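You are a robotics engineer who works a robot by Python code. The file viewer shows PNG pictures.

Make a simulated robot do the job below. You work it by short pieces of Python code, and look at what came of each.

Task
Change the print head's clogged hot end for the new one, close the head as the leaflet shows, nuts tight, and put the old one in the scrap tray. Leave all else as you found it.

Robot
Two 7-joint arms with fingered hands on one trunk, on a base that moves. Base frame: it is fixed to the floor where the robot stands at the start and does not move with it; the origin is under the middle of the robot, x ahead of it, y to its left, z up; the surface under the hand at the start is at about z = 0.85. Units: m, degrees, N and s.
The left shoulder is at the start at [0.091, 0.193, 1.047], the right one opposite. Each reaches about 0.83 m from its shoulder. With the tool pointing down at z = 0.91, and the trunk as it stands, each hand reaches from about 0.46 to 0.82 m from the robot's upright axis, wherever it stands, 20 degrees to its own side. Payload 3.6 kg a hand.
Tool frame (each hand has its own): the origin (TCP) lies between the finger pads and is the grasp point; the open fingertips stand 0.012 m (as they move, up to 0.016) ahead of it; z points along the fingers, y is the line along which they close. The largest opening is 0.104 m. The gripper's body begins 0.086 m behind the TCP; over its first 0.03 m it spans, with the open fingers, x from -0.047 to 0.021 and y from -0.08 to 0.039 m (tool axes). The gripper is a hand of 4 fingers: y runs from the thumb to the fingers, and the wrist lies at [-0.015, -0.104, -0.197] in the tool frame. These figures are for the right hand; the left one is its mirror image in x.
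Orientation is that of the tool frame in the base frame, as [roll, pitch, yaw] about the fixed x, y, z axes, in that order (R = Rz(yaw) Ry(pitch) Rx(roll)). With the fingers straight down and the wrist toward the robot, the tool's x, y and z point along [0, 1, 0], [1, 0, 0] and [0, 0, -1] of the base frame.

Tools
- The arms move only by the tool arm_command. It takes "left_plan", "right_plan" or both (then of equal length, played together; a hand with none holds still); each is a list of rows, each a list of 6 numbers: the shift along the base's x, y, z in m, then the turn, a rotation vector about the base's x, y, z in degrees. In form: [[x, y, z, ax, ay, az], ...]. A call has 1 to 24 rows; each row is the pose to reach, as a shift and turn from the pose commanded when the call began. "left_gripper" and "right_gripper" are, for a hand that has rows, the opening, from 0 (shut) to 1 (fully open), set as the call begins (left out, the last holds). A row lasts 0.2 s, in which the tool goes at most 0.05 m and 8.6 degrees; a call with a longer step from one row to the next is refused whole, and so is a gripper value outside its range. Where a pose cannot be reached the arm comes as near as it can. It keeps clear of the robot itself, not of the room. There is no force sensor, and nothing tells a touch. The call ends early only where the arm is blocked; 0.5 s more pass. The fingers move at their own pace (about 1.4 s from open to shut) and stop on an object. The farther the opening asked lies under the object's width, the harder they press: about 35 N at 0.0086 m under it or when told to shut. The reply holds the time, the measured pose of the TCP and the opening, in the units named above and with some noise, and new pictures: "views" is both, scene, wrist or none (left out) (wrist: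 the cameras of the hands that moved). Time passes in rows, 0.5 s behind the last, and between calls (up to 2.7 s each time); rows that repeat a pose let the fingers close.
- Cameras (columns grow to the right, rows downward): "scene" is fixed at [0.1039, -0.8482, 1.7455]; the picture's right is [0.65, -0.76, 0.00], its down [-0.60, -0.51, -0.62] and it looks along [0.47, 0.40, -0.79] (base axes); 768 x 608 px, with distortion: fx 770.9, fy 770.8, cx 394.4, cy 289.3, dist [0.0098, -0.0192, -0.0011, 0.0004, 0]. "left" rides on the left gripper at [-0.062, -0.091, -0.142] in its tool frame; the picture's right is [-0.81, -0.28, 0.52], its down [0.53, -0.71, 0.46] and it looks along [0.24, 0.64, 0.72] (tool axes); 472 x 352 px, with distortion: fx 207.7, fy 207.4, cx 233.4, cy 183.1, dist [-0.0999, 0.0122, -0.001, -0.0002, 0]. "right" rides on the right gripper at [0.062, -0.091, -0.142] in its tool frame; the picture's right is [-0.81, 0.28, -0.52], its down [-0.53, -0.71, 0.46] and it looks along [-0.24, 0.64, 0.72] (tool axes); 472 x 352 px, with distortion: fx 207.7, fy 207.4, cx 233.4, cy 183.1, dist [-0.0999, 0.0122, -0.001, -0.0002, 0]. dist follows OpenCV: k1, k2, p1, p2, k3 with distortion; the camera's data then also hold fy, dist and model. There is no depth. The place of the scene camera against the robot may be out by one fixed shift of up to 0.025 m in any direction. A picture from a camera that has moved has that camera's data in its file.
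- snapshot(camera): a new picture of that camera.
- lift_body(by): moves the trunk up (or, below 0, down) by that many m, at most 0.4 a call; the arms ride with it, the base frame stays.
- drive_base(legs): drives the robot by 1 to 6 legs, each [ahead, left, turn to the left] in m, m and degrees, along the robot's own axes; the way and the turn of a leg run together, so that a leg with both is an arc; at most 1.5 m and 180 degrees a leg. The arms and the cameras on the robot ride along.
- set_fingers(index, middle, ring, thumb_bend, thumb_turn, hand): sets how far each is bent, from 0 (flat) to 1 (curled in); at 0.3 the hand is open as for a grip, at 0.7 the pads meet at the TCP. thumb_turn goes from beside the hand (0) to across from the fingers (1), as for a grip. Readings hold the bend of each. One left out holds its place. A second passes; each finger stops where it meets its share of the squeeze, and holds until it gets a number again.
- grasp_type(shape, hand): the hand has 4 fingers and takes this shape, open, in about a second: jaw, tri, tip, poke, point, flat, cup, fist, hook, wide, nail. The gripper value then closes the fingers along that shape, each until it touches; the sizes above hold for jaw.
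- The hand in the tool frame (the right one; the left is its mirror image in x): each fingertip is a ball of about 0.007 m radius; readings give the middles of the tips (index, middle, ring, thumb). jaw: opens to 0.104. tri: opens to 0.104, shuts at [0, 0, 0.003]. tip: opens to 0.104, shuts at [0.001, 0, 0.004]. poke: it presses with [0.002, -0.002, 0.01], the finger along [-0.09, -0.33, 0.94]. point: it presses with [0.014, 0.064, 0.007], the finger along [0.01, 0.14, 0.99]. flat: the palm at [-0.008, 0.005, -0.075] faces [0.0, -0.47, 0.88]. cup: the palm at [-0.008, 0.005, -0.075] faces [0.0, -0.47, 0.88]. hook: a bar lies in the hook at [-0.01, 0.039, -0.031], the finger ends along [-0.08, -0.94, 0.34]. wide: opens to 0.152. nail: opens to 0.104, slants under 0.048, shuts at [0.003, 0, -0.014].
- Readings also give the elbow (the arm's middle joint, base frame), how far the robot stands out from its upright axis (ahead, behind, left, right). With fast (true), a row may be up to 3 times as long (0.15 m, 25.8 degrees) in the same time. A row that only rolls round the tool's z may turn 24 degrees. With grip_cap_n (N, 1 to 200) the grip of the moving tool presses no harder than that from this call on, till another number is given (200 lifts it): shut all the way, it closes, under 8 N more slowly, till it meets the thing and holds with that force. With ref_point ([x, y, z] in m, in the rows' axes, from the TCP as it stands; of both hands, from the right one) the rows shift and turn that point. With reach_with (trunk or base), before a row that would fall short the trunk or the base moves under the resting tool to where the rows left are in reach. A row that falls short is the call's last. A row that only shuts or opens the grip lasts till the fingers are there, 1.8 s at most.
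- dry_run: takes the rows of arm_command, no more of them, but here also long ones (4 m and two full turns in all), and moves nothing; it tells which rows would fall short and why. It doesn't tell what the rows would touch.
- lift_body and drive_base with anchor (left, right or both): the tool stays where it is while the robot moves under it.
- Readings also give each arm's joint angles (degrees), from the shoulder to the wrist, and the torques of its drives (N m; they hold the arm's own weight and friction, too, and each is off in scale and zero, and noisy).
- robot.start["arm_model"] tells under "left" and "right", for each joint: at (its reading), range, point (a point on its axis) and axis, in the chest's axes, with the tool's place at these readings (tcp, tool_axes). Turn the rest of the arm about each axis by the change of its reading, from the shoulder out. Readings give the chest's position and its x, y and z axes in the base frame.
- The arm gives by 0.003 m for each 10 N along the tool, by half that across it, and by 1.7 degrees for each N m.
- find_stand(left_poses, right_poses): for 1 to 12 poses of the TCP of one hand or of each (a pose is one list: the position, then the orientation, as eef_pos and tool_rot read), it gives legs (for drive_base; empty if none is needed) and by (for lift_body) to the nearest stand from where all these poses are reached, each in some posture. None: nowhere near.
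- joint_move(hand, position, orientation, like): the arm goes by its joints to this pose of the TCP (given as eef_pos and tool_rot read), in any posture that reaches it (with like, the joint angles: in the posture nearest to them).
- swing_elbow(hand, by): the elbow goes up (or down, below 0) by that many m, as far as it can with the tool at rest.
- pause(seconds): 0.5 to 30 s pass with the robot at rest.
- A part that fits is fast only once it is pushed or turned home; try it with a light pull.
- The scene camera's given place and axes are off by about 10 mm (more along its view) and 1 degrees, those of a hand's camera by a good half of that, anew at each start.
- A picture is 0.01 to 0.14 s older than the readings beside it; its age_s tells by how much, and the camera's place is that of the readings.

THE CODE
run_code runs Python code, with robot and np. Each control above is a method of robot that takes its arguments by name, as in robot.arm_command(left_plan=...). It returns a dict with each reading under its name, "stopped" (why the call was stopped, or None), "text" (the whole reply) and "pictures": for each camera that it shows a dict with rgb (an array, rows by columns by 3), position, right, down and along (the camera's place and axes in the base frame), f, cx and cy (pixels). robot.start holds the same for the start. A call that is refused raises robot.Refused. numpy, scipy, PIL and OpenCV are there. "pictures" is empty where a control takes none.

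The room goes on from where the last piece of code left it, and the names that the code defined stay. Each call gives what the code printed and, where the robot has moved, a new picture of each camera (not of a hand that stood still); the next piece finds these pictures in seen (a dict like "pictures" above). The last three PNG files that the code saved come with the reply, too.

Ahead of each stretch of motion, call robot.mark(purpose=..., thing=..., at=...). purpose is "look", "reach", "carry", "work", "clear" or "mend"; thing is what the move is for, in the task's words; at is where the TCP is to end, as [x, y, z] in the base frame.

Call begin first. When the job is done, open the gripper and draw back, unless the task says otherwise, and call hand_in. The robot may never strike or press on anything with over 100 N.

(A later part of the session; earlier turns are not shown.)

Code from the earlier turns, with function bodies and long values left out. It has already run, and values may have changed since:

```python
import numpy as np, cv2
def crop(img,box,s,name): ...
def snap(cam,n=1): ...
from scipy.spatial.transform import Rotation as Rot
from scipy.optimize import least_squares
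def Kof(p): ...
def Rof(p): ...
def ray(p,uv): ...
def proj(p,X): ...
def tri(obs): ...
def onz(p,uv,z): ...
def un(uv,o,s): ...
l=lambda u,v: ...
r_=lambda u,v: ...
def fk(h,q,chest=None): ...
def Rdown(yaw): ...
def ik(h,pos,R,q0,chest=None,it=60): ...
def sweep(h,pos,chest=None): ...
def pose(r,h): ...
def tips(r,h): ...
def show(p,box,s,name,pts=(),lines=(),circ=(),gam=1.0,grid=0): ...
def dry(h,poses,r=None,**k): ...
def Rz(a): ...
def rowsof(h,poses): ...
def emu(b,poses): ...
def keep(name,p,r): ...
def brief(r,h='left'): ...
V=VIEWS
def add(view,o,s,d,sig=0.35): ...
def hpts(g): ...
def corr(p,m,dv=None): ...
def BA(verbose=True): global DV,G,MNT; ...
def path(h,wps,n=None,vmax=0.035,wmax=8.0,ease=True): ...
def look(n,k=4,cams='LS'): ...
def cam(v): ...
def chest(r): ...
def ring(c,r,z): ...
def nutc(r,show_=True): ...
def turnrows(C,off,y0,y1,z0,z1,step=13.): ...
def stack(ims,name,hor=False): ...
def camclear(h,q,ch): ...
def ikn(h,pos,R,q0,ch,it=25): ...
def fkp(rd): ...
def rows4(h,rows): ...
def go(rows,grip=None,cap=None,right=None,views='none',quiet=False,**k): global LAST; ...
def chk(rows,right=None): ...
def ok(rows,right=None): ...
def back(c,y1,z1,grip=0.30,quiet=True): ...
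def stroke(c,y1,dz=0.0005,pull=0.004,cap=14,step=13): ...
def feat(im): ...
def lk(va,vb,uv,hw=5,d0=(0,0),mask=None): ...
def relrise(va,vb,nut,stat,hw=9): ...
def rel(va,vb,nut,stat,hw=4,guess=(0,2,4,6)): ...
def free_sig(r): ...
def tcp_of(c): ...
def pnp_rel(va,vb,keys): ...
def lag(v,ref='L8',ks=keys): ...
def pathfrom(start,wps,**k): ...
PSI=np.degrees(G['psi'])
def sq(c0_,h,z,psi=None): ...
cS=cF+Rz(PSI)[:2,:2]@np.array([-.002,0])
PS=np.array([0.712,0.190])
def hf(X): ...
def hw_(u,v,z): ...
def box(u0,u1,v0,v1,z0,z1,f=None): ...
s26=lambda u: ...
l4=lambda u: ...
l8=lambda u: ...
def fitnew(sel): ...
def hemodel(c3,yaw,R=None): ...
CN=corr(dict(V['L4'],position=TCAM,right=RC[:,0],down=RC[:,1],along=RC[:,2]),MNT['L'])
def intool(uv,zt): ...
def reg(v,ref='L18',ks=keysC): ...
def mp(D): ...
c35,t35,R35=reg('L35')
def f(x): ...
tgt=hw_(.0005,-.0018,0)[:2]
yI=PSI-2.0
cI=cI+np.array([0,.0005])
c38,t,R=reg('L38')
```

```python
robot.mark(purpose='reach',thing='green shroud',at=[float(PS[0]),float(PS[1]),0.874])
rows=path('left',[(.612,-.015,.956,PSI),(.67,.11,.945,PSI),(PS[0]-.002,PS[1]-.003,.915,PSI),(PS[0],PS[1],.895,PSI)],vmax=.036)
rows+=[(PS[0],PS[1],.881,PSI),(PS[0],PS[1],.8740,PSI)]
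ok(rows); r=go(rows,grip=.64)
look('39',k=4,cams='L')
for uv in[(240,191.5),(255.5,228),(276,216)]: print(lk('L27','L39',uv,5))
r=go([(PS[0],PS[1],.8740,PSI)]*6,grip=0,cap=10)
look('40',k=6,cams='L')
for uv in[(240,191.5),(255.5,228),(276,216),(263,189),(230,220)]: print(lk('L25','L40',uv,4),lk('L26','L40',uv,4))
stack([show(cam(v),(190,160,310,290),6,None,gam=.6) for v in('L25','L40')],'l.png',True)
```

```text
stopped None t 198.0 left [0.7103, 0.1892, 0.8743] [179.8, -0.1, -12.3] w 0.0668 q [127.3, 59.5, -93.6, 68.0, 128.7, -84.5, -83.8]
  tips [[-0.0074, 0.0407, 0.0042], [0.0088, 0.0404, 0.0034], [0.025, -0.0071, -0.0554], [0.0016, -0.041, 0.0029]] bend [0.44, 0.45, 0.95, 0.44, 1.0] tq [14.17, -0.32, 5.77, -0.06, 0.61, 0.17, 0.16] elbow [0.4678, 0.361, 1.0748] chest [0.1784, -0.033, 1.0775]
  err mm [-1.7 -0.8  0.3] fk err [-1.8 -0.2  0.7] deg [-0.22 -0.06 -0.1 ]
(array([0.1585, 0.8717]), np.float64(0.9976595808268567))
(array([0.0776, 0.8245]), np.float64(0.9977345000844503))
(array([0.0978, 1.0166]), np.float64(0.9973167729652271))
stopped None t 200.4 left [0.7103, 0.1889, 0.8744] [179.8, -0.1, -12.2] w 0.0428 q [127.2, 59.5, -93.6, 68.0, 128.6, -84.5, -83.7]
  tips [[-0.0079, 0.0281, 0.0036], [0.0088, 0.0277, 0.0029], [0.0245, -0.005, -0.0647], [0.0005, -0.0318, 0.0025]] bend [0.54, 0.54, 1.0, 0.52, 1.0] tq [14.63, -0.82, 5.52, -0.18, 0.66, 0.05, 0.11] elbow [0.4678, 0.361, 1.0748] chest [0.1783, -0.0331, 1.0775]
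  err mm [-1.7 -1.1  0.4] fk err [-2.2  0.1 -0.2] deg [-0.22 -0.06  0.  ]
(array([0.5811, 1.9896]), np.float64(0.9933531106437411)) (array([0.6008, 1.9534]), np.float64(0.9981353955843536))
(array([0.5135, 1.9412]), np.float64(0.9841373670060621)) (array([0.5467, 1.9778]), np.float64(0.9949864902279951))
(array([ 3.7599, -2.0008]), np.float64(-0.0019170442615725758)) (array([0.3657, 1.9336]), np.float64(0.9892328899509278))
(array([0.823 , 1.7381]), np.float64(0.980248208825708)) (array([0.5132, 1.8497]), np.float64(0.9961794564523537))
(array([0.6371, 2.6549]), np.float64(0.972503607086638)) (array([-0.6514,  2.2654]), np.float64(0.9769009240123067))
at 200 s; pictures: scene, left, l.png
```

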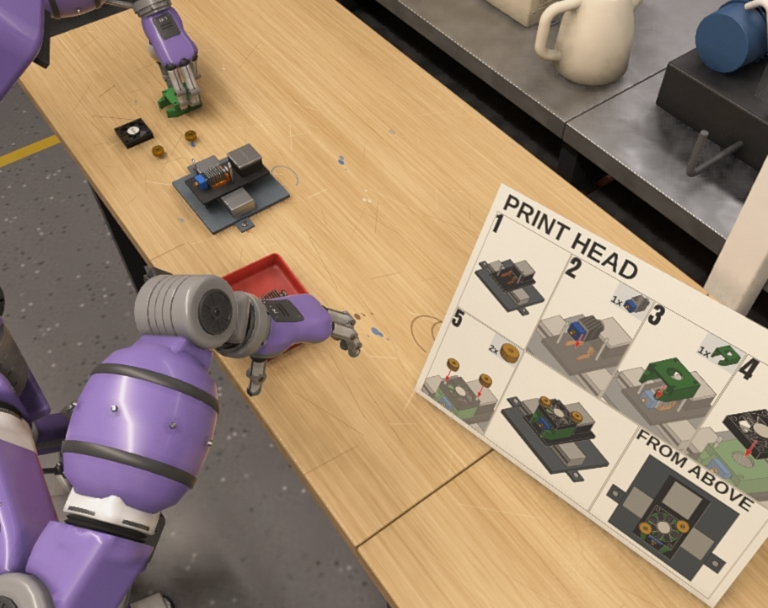

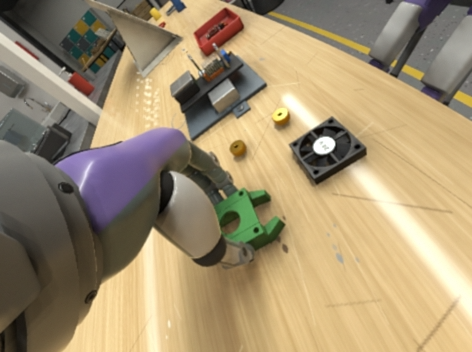

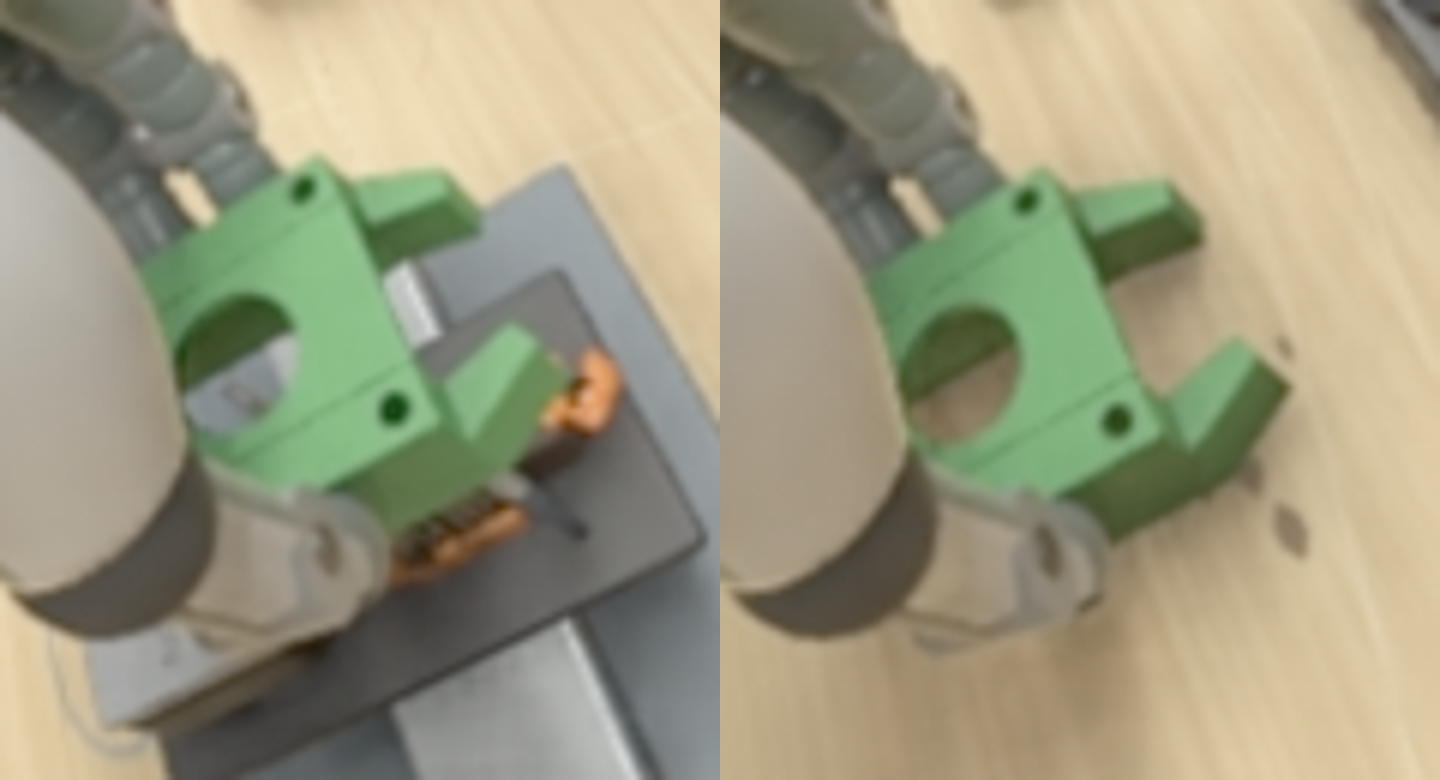

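```python
robot.mark(purpose='carry',thing='green shroud onto the studs',at=[float(cS[0]),float(cS[1]),0.906])
rows=[(PS[0],PS[1],.882,PSI)]+pathfrom((PS[0],PS[1],.882,PSI),[(PS[0]-.004,PS[1]-.006,.915,PSI),(.66,.09,.966,PSI),(cS[0]+.004,cS[1]+.01,.972,PSI),(cS[0],cS[1]-.001,.961,PSI)],vmax=.034)
ok(rows); r=go(rows)
look('41',k=8); c41,t41,R41=reg('L41')
stack([show(cam(v),(190,160,310,290),6,None,gam=.6) for v in('L25','L41')],'l.png',True)
stack([show(cam(v),(170,125,240,195),10,None,gam=.6) for v in('S25','S41')],'s.png',True)
```

```text
stopped None t 203.1 left [0.6001, -0.0398, 0.9622] [179.9, -0.1, -12.2] w 0.0422 q [133.1, 47.7, -84.6, 102.6, 119.5, -69.4, -36.2]
  tips [[-0.0079, 0.0281, 0.0036], [0.0088, 0.0277, 0.0029], [0.0245, -0.005, -0.0647], [0.0005, -0.0318, 0.0025]] bend [0.54, 0.54, 1.0, 0.52, 1.0] tq [14.31, -0.53, 6.46, -0.77, 0.54, 0.7, 0.05] elbow [0.5022, 0.3101, 1.1039] chest [0.1783, -0.033, 1.0775]
  err mm [-0.9 -1.2  1.2] fk err [-2.3 -0.7  0.7] deg [-0.12 -0.08  0.  ]
L41 tcp [ 0.6008 -0.04    0.9618] rot [-0.14  0.03  0.36] res 0.18 9
at 203 s; pictures: scene, left, l.png, s.png
```

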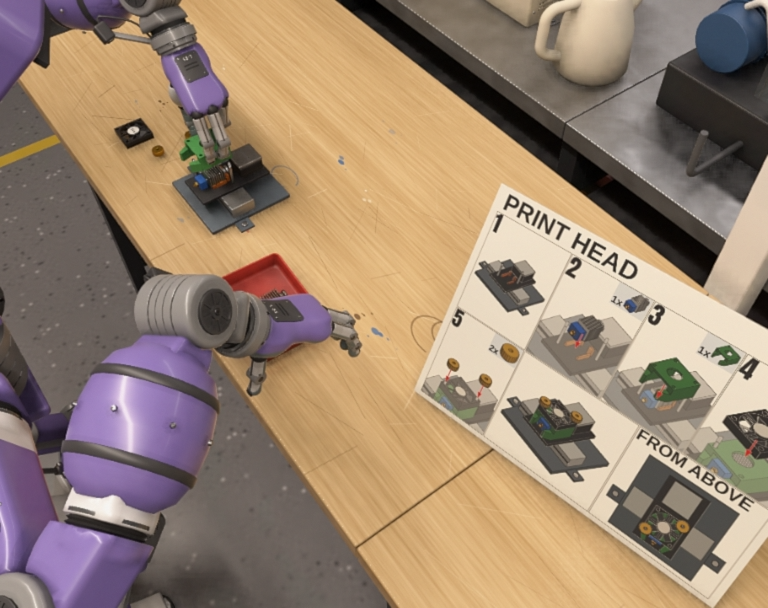

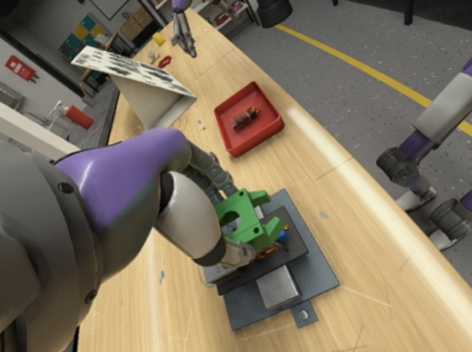

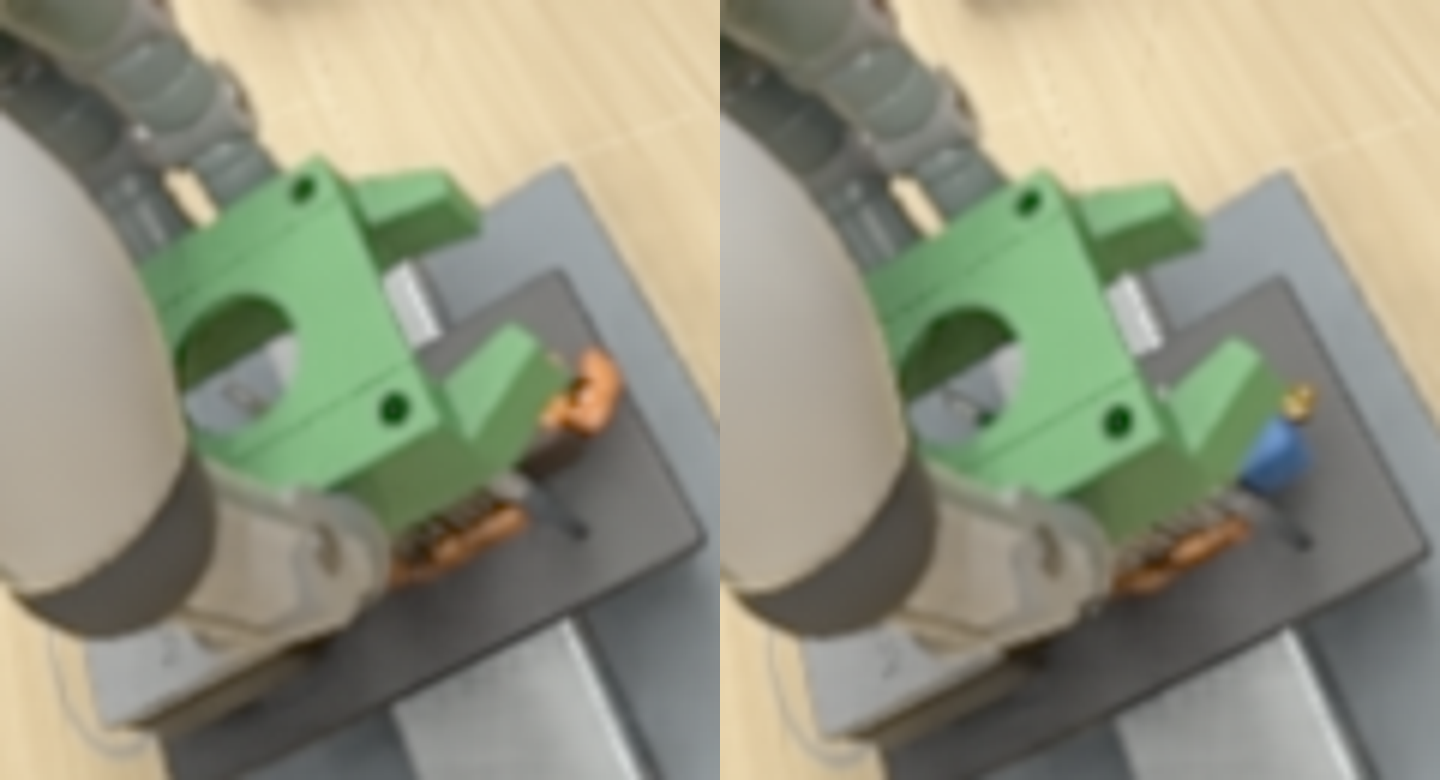

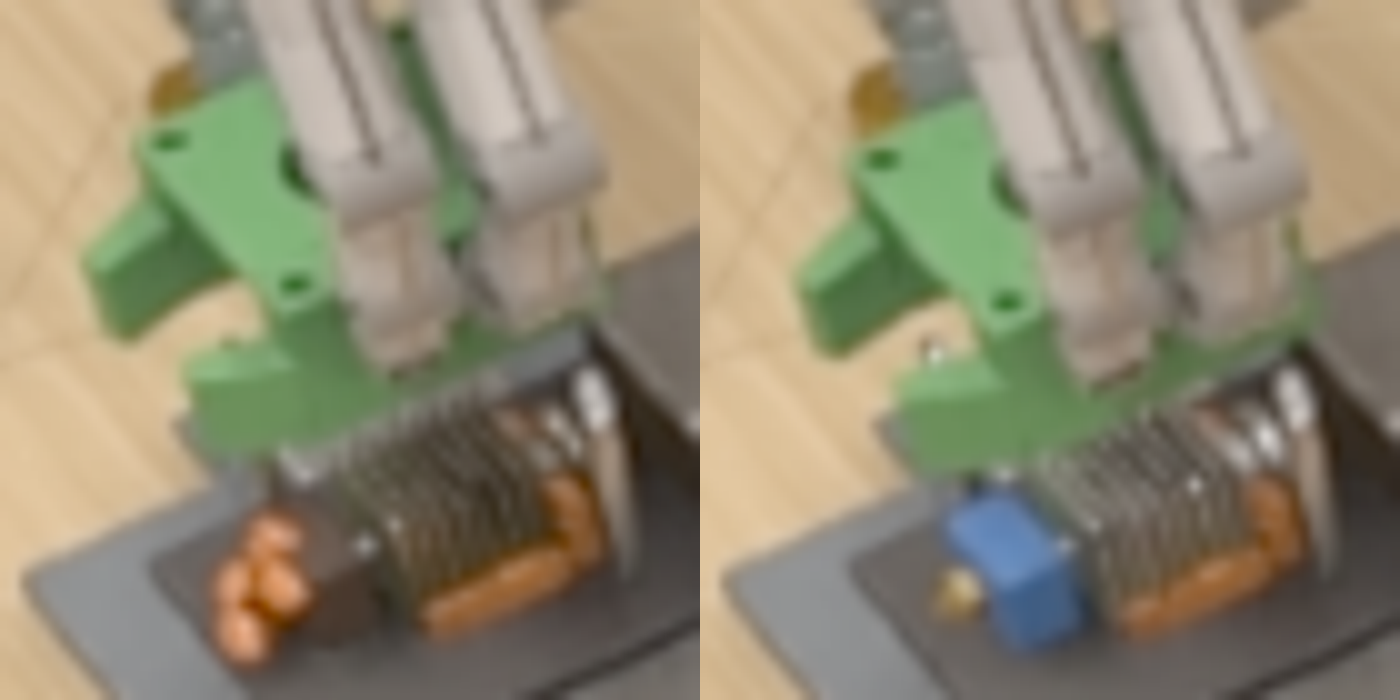

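```python
def inhand_delta(ra,rb,ptsL,ptsS,tref,Rref,hw=4,rs=1.0):
    # pts: world points of the part in the seated reference (tool pose tref,Rref); ra, rb: view numbers
    _,ta,Ra=reg('L'+ra); _,tb,Rb=reg('L'+rb); rows=[]
    for cam_,pts in(('L',ptsL),('S',ptsS)):
        for X in pts:
            Xt=Rref.T@(np.array(X)-tref)
            if cam_=='L': ua=proj(CN,Xt)[0]; d0=(0.4,1.2)
            else: ua=proj(cam('S'+ra),ta+Ra@Xt)[0]; d0=proj(cam('S'+ra),tb+Rb@Xt)[0]-ua+[.2,.4]
            d,q=max((lk(cam_+ra,cam_+rb,ua,hw,g) for g in(d0,(0,0))),key=lambda t:t[1]); print(cam_,ua.round(1),d.round(2),round(q,3))
            if q>.95: rows.append((cam_,Xt,ua+d))
    def f(x):
        Rx=Rot.from_rotvec(np.radians(x[3:])).as_matrix(); o=[]
        for cam_,Xt,u in rows:
            Y=Rx@Xt+x[:3]/1000; o+=list(((proj(CN,Y) if cam_=='L' else proj(cam('S'+ra),tb+Rb@Y))[0]-u)/.15)
        return np.r_[o,x[3:]/rs]
    s=least_squares(f,np.zeros(6),loss='soft_l1'); print('delta mm,deg (tool)',s.x.round(2),'sd',np.sqrt(np.diag(np.linalg.inv(s.jac.T@s.jac))).round(2),'res',np.abs(s.fun[:-3]).mean()*.15)
    return s.x,tb,Rb
_,t24,R24=reg('L24'); zt=.9098
ptsL=[hw_(-.02,-.02,zt),hw_(-.02,.02,zt),hw_(-.039,-.016,.896),hw_(-.039,.012,.896),hw_(-.01,0,zt),hw_(-.024,.024,zt-.008)]
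ptsS=[hw_(-.02,-.02,zt),hw_(-.02,.02,zt),hw_(-.039,.016,.896),hw_(-.039,.013,.883),hw_(-.039,-.014,.896)]
dS,tb,Rb=inhand_delta('25','41',ptsL,ptsS,t24,R24)
def need(dx,tref,Rref):
    Rx=Rot.from_rotvec(np.radians(dx[3:])).as_matrix(); Rn=Rref@Rx.T; return tref-Rn@(dx[:3]/1000),Rn
tn,Rn=need(dS,t24,R24); print('seat tcp',tn,np.degrees(Rot.from_matrix(Rn@Rdown(PSI).T).as_rotvec()),'now',tb)
# where the holes were relative to the studs in the reference
for nm,uv,X in(('FL',(394,409),hw_(-.02,.02,zt)),('FR',(302,189),hw_(-.02,-.02,zt))):
    Xt=onz(CN,un(uv,(190,160),6),t24[2]-zt); print(nm,hf(t24+R24@Xt)*1000)
```

```text
L24 tcp [ 0.6012 -0.0383  0.9075] rot [ 0.06 -0.01  0.19] res 0.1 10
L25 tcp [ 0.6013 -0.0381  0.9627] rot [-0.07 -0.05  0.27] res 0.16 8
L41 tcp [ 0.6008 -0.04    0.9618] rot [-0.14  0.03  0.36] res 0.18 9
L [239.3 190.5] [0.92 2.2 ] 0.994
L [254.4 227.4] [0.67 2.13] 0.993
L [264.4 189.2] [0.74 2.31] 0.997
L [276.8 213.3] [0.4  2.35] 0.998
L [236.8 213.5] [0.49 1.92] 0.995
L [264.4 232. ] [0.39 2.24] 0.987
S [200.  152.8] [1.23 1.8 ] 0.976
S [187.2 138.5] [1.11 1.77] 0.958
S [179.  152.2] [1.21 1.88] 0.997
S [181.8 159.9] [1.1  1.58] 0.998
S [188.4 163. ] [0.31 1.37] 0.905
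delta mm,deg (tool) [ 0.78 -0.83  2.    0.39  0.35  0.2 ] sd [0.07 0.11 0.22 0.27 0.38 0.19] res 0.07352531857606834
seat tcp [ 0.6003 -0.0389  0.9095] [-0.244   0.4131  0.3871] now [ 0.6008 -0.04    0.9618]
FL [-20.5374  20.5768 909.8244]
FR [-20.3046 -19.172  909.7827]
at 203 s; pictures: none, as the robot has not moved
```

```python
cJ=np.array([.6003,-.0382]); yJ=PSI+.1
r=go([(cJ[0],cJ[1],z,yJ) for z in(.958,.9545,.951,.947)])
look('42',k=6); c,t,R=reg('L42')
print([lk('L41','L42',u,4) for u in((240,192.7),(255,229.5),(277,215.6))])
stack([show(cam('L42'),(190,160,310,290),5,None,gam=.6),show(cam('S42'),(170,130,235,195),10,None,gam=.6)],'l.png',True)
```

```text
stopped None t 204.1 left [0.6001, -0.0388, 0.9484] [179.8, -0.1, -12.2] w 0.0422 q [131.4, 48.2, -85.0, 103.5, 118.3, -68.1, -36.7]
  tips [[-0.0079, 0.0281, 0.0036], [0.0088, 0.0277, 0.0029], [0.0245, -0.005, -0.0647], [0.0005, -0.0318, 0.0025]] bend [0.54, 0.54, 1.0, 0.52, 1.0] tq [14.64, 0.02, 6.4, -0.73, 0.41, 0.62, 0.08] elbow [0.5033, 0.3105, 1.0967] chest [0.1784, -0.0331, 1.0774]
  err mm [-0.2 -0.6  1.4] fk err [-2.1 -0.5 -0.3] deg [-0.22 -0.06 -0.1 ]
L42 tcp [ 0.6    -0.0397  0.9482] rot [-0.07  0.01  0.23] res 0.14 9
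[(array([-0.0117, -0.0092]), np.float64(0.9994444110089974)), (array([-0.0009, -0.0379]), np.float64(0.9914450611064967)), (array([ 0.0843, -0.036 ]), np.float64(0.9769569511901439))]
at 204 s; pictures: scene, left, l.png
```

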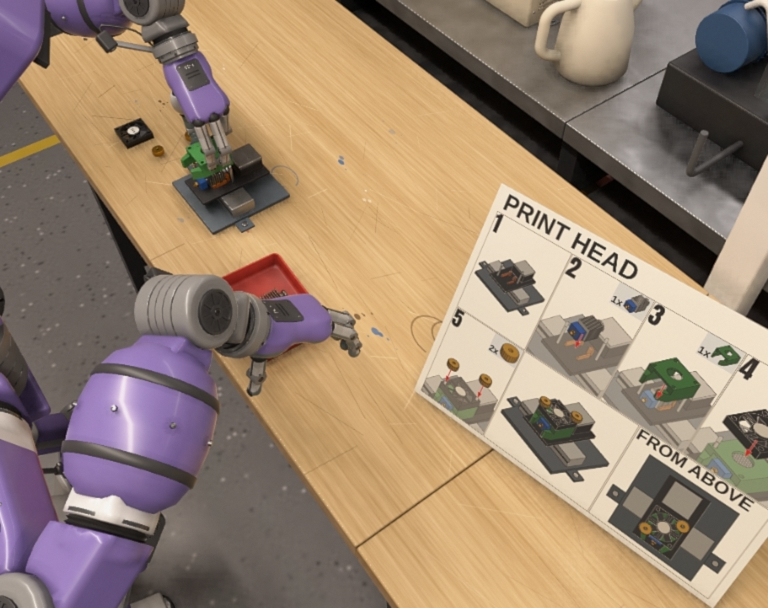

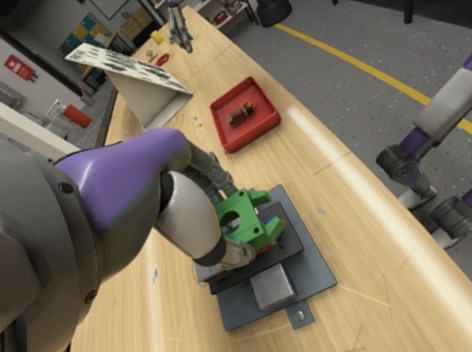

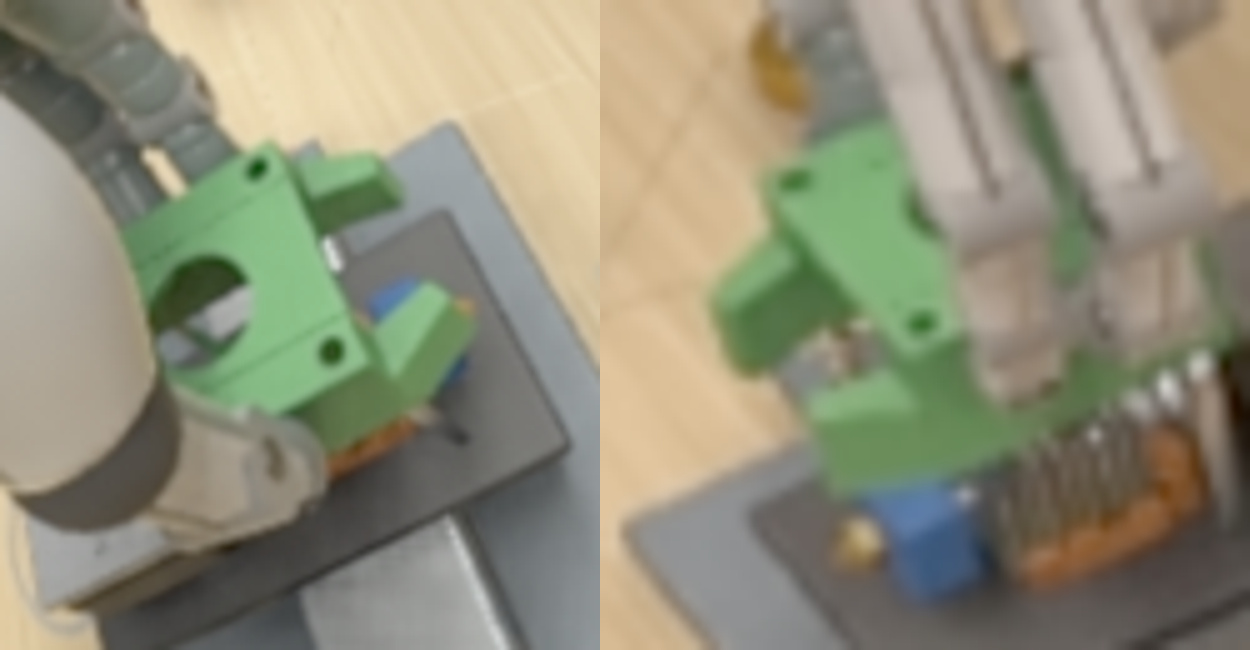

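```python
cJ=cJ+np.array([.0002,.0005])
r=go([(cJ[0],cJ[1],z,yJ) for z in(.941,.935,.929,.924,.920)])
look('43',k=4,cams='L'); c,t,R=reg('L43'); sh=[lk('L41','L43',u,4)[0] for u in((240,192.7),(277,215.6))]; print(sh)
if t[2]<.9225 and np.abs(sh).max()<.8:
    r=go([(cJ[0],cJ[1],z,yJ) for z in(.915,.910,.9065)])
look('44',k=6); c,t,R=reg('L44'); print([lk('L41','L44',u,4)[0] for u in((240,192.7),(277,215.6))])
stack([show(cam(v),(190,160,310,290),6,None,gam=.6) for v in('L24','L44')],'l.png',True)
stack([show(cam(v),(175,145,245,205),10,None,gam=.6) for v in('S24','S44')],'s.png',True)
```

```text
stopped None t 205.4 left [0.5995, -0.0404, 0.9278] [179.4, -0.4, -12.0] w 0.0427 q [128.7, 48.9, -85.3, 104.4, 116.5, -66.0, -37.6]
  tips [[-0.0079, 0.0281, 0.0036], [0.0088, 0.0277, 0.0029], [0.0245, -0.0037, -0.0641], [-0.0008, -0.0317, 0.0036]] bend [0.54, 0.54, 1.0, 0.52, 1.0] tq [10.07, 0.12, 2.07, -0.37, -0.63, -0.39, -0.07] elbow [0.4994, 0.315, 1.0871] chest [0.1787, -0.033, 1.0781]
  err mm [-1.  -2.7  7.8] fk err [-0.9 -0.5  7.2] deg [-0.67 -0.27  0.1 ]
L43 tcp [ 0.6004 -0.0396  0.9277] rot [-0.49 -0.16  0.32] res 0.1 9
[array([ 2.7844, -5.3775]), array([-2.6911, -3.5722])]
L44 tcp [ 0.6004 -0.0396  0.9277] rot [-0.5  -0.17  0.32] res 0.1 9
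[array([ 2.7816, -5.361 ]), array([-2.698 , -3.5789])]
at 205 s; pictures: scene, left, l.png, s.png
```

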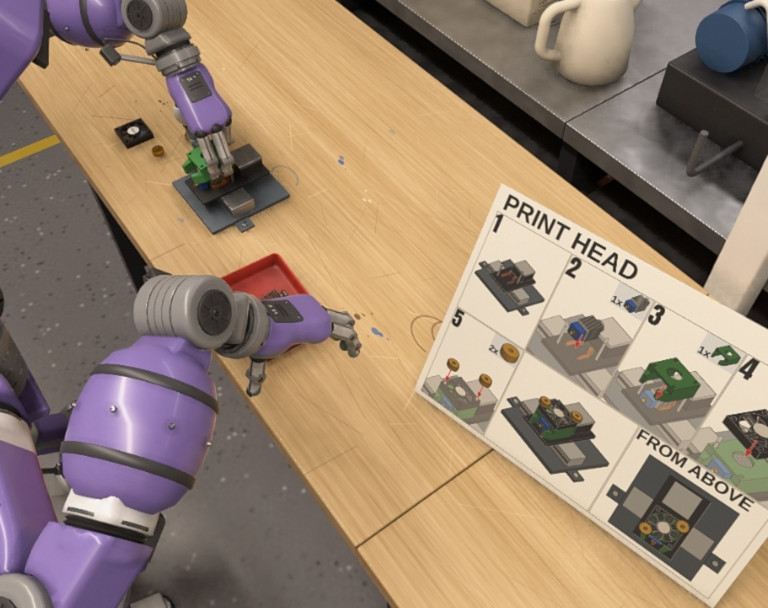

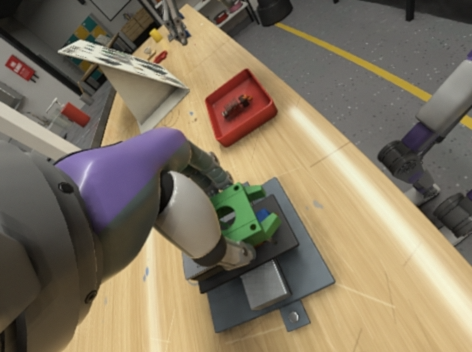

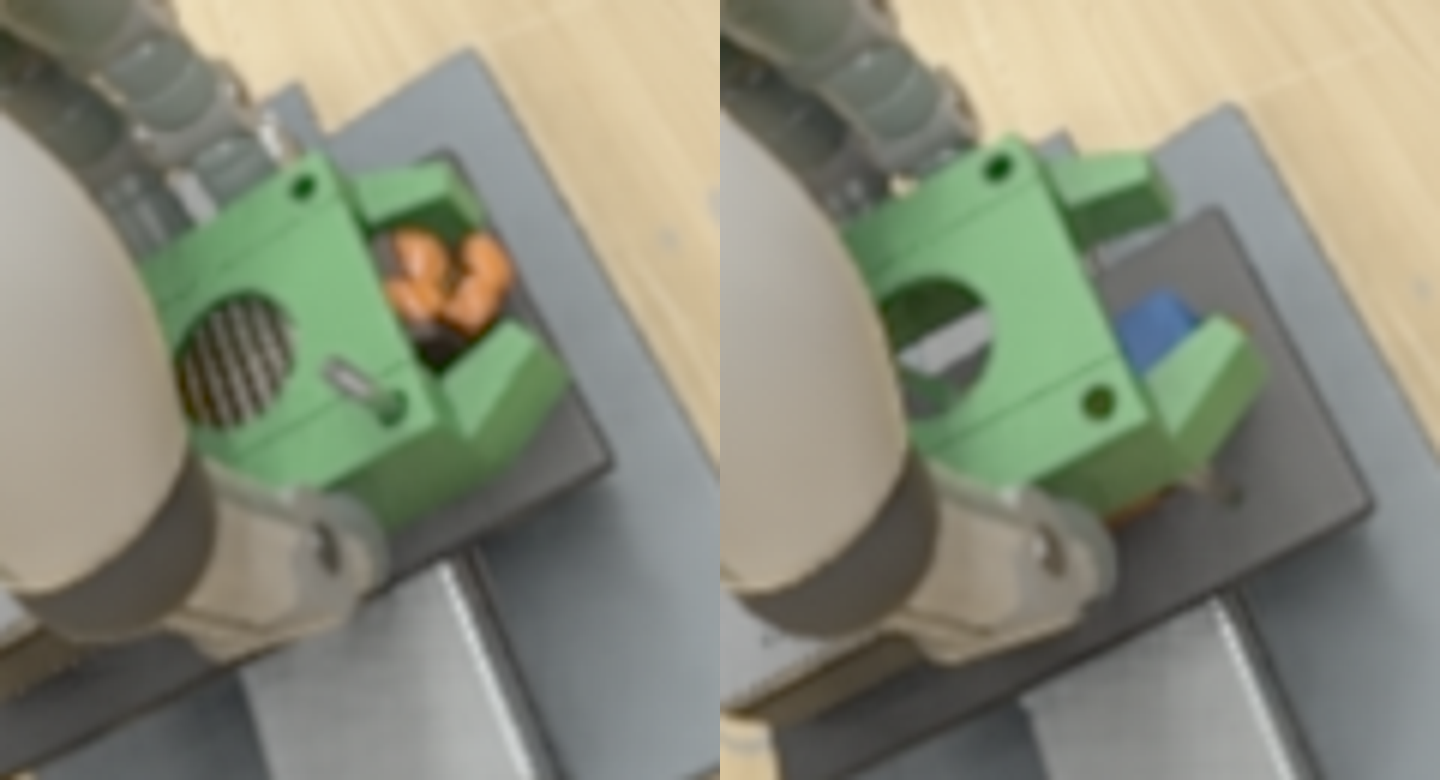

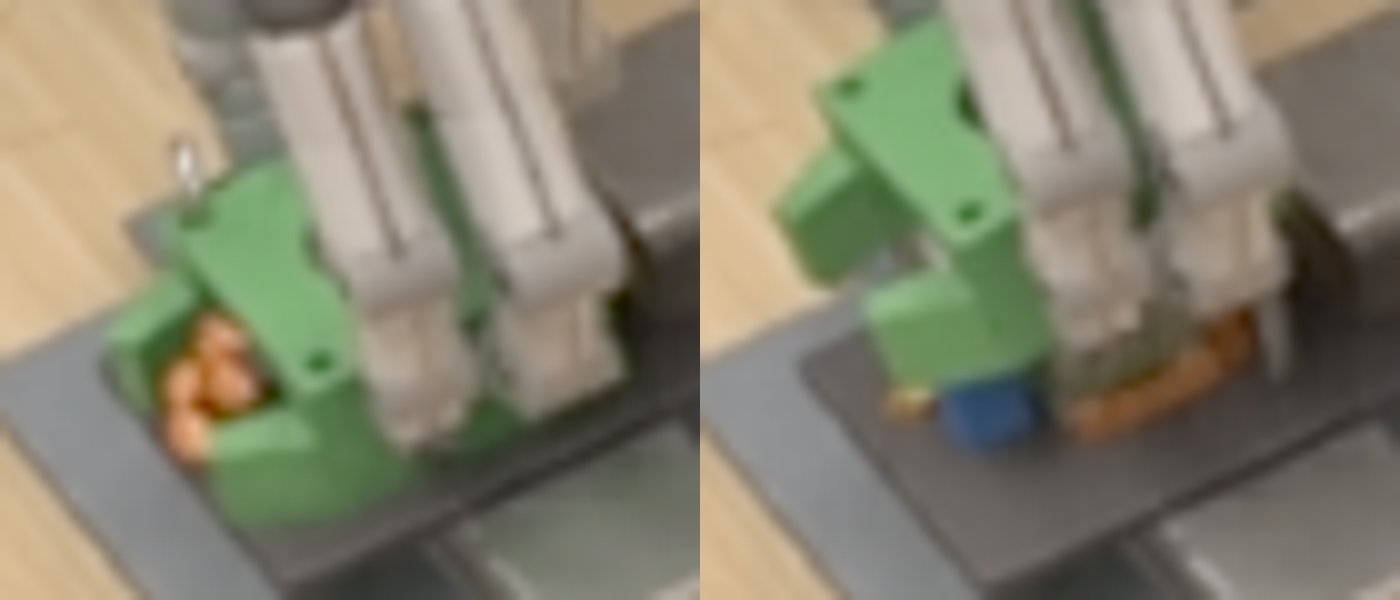

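```python
c44,t44,R44=reg('L44')
pp=dict(hFR=((997-720,166),(968-700,211)),hFL=((1099-720,402),(850-700,86)),dLt=((1226-720,314),(772-700,213)),dRt=((1150-720,152),(862-700,300)))
for k,(a,b) in pp.items():
    X,e=tri([(c44,un(a,(190,160),6)),(cam('S44'),un(b,(175,145),10))]); print(k,hf(X)*1000,e)
c24=reg('L24')[0]
pp=dict(hFR=((302,187),(320,361)),hFL=((394,407),(195,216)),dLt=((518,320),(104,338)),dRt=((443,163),(207,430)))
for k,(a,b) in pp.items():
    X,e=tri([(c24,un(a,(190,160),6)),(cam('S24'),un(b,(175,145),10))]); print('ref',k,hf(X)*1000,e)
studs=[np.array([hw_(a,-a,G['zc']),hw_(a,-a,.9275)]) for a in(-.02,.02)]
show(c44,(205,175,295,265),11,'l.png',gam=.55,lines=studs)
show(cam('S44'),(175,140,245,200),14,'s.png',gam=.55,lines=studs)
stack([show(V['S0'],(610,335,740,440),8,None,gam=1)],'leaf.png')
```

```text
L44 tcp [ 0.6004 -0.0396  0.9277] rot [-0.5  -0.17  0.32] res 0.1 9
hFR [-22.0352 -18.1676 940.3963] [np.float64(0.3), np.float64(0.3)]
hFL [-21.9101  21.3106 936.916 ] [np.float64(0.2), np.float64(0.2)]
dLt [-40.4463  14.2499 926.8821] [np.float64(0.8), np.float64(0.8)]
dRt [-40.4709 -13.9405 929.2739] [np.float64(0.2), np.float64(0.2)]
L24 tcp [ 0.6012 -0.0383  0.9075] rot [ 0.06 -0.01  0.19] res 0.1 10
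ref hFR [-20.5928 -19.1288 909.9269] [np.float64(0.2), np.float64(0.2)]
ref hFL [-20.7592  20.8823 910.2753] [np.float64(0.1), np.float64(0.1)]
ref dLt [-40.5427  14.587  901.4032] [np.float64(1.3), np.float64(1.3)]
ref dRt [-39.6302 -14.4262 902.4033] [np.float64(0.5), np.float64(0.5)]
at 205 s; pictures: l.png, s.png, leaf.png
```

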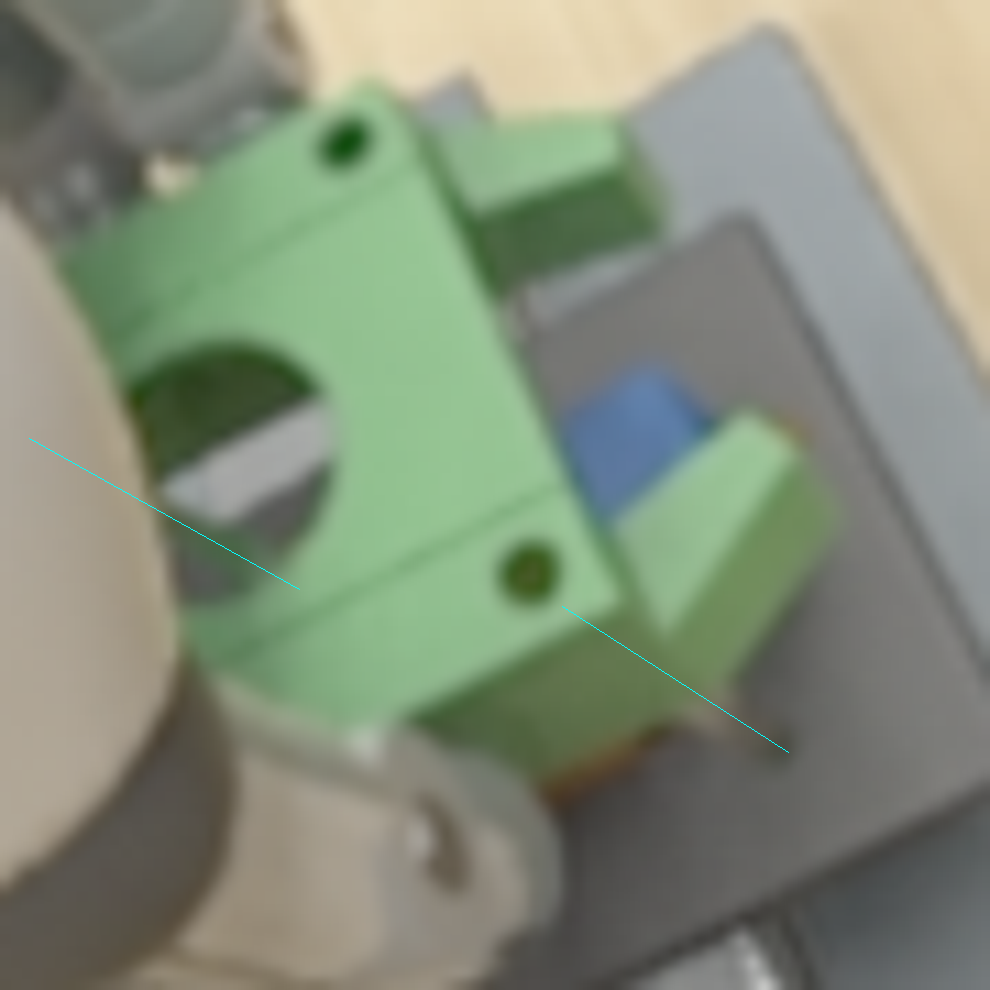

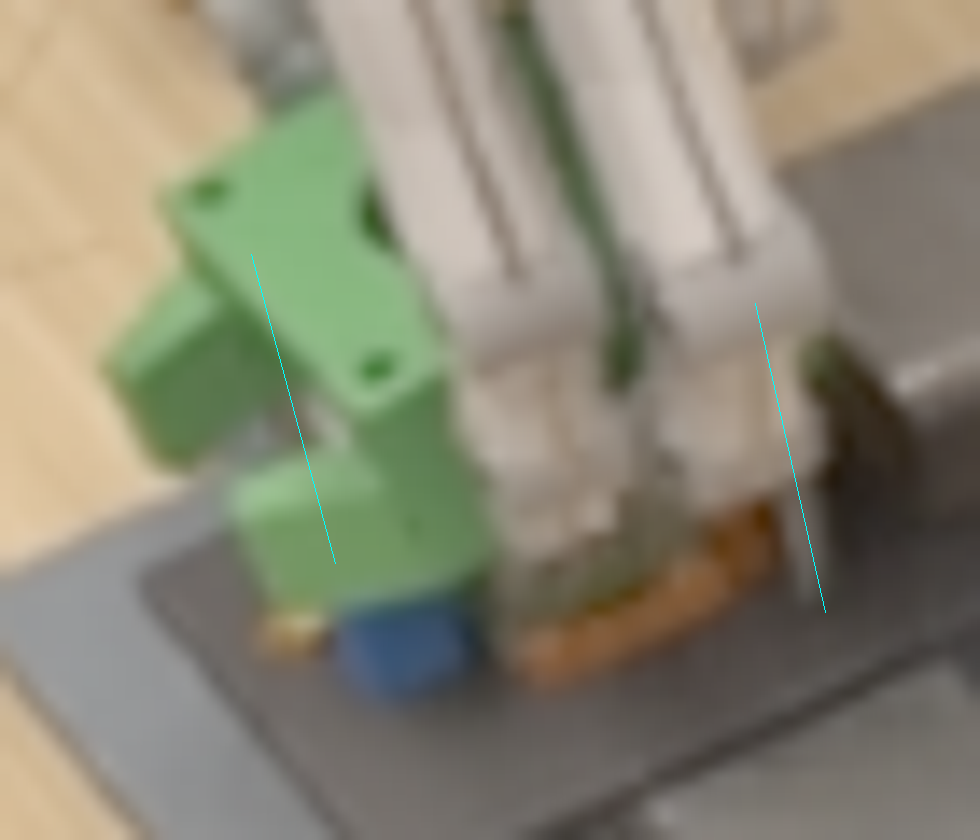

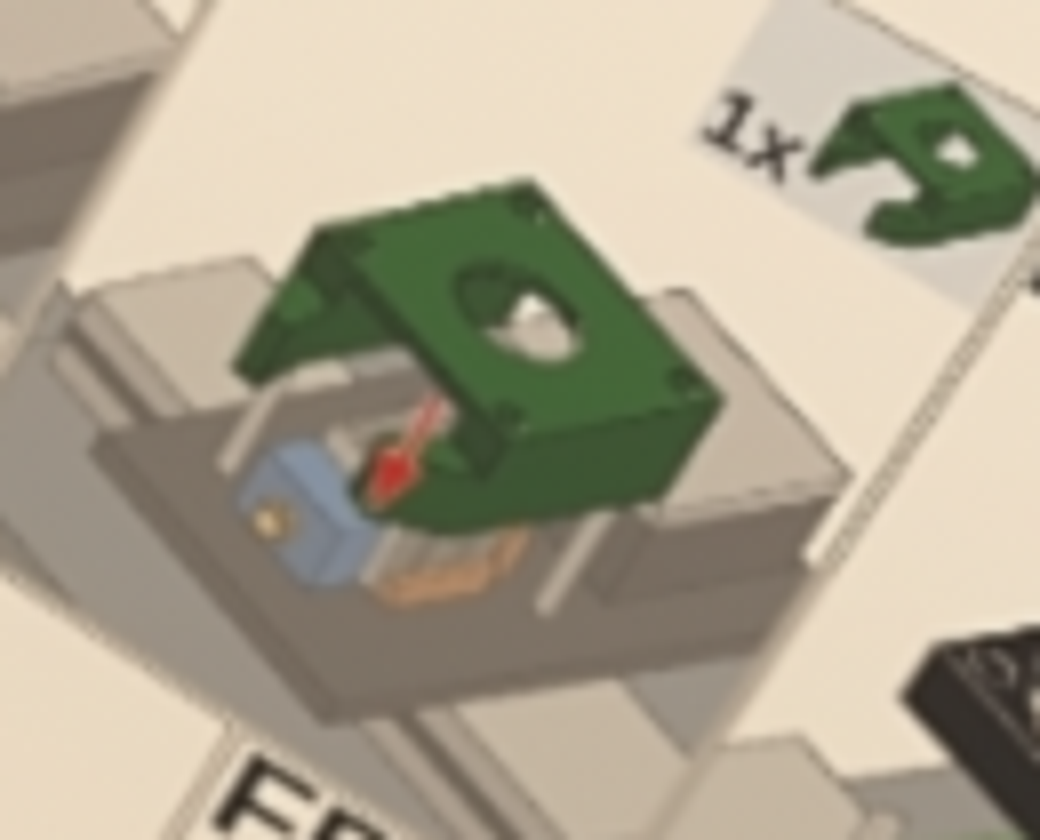

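```python
stack([show(cam(v),(205,175,295,265),9,None,gam=.6) for v in('L25','L44')],'l.png',True)
stack([show(cam('S25'),(172,120,242,180),12,None,gam=.55),show(cam('S44'),(172,138,242,198),12,None,gam=.55)],'s.png',True)
stack([show(cam('S42'),(195,150,245,195),16,None,gam=.5),show(cam('S44'),(195,150,245,195),16,None,gam=.5)],'s2.png',True)
```

```text
at 205 s; pictures: l.png, s.png, s2.png
```

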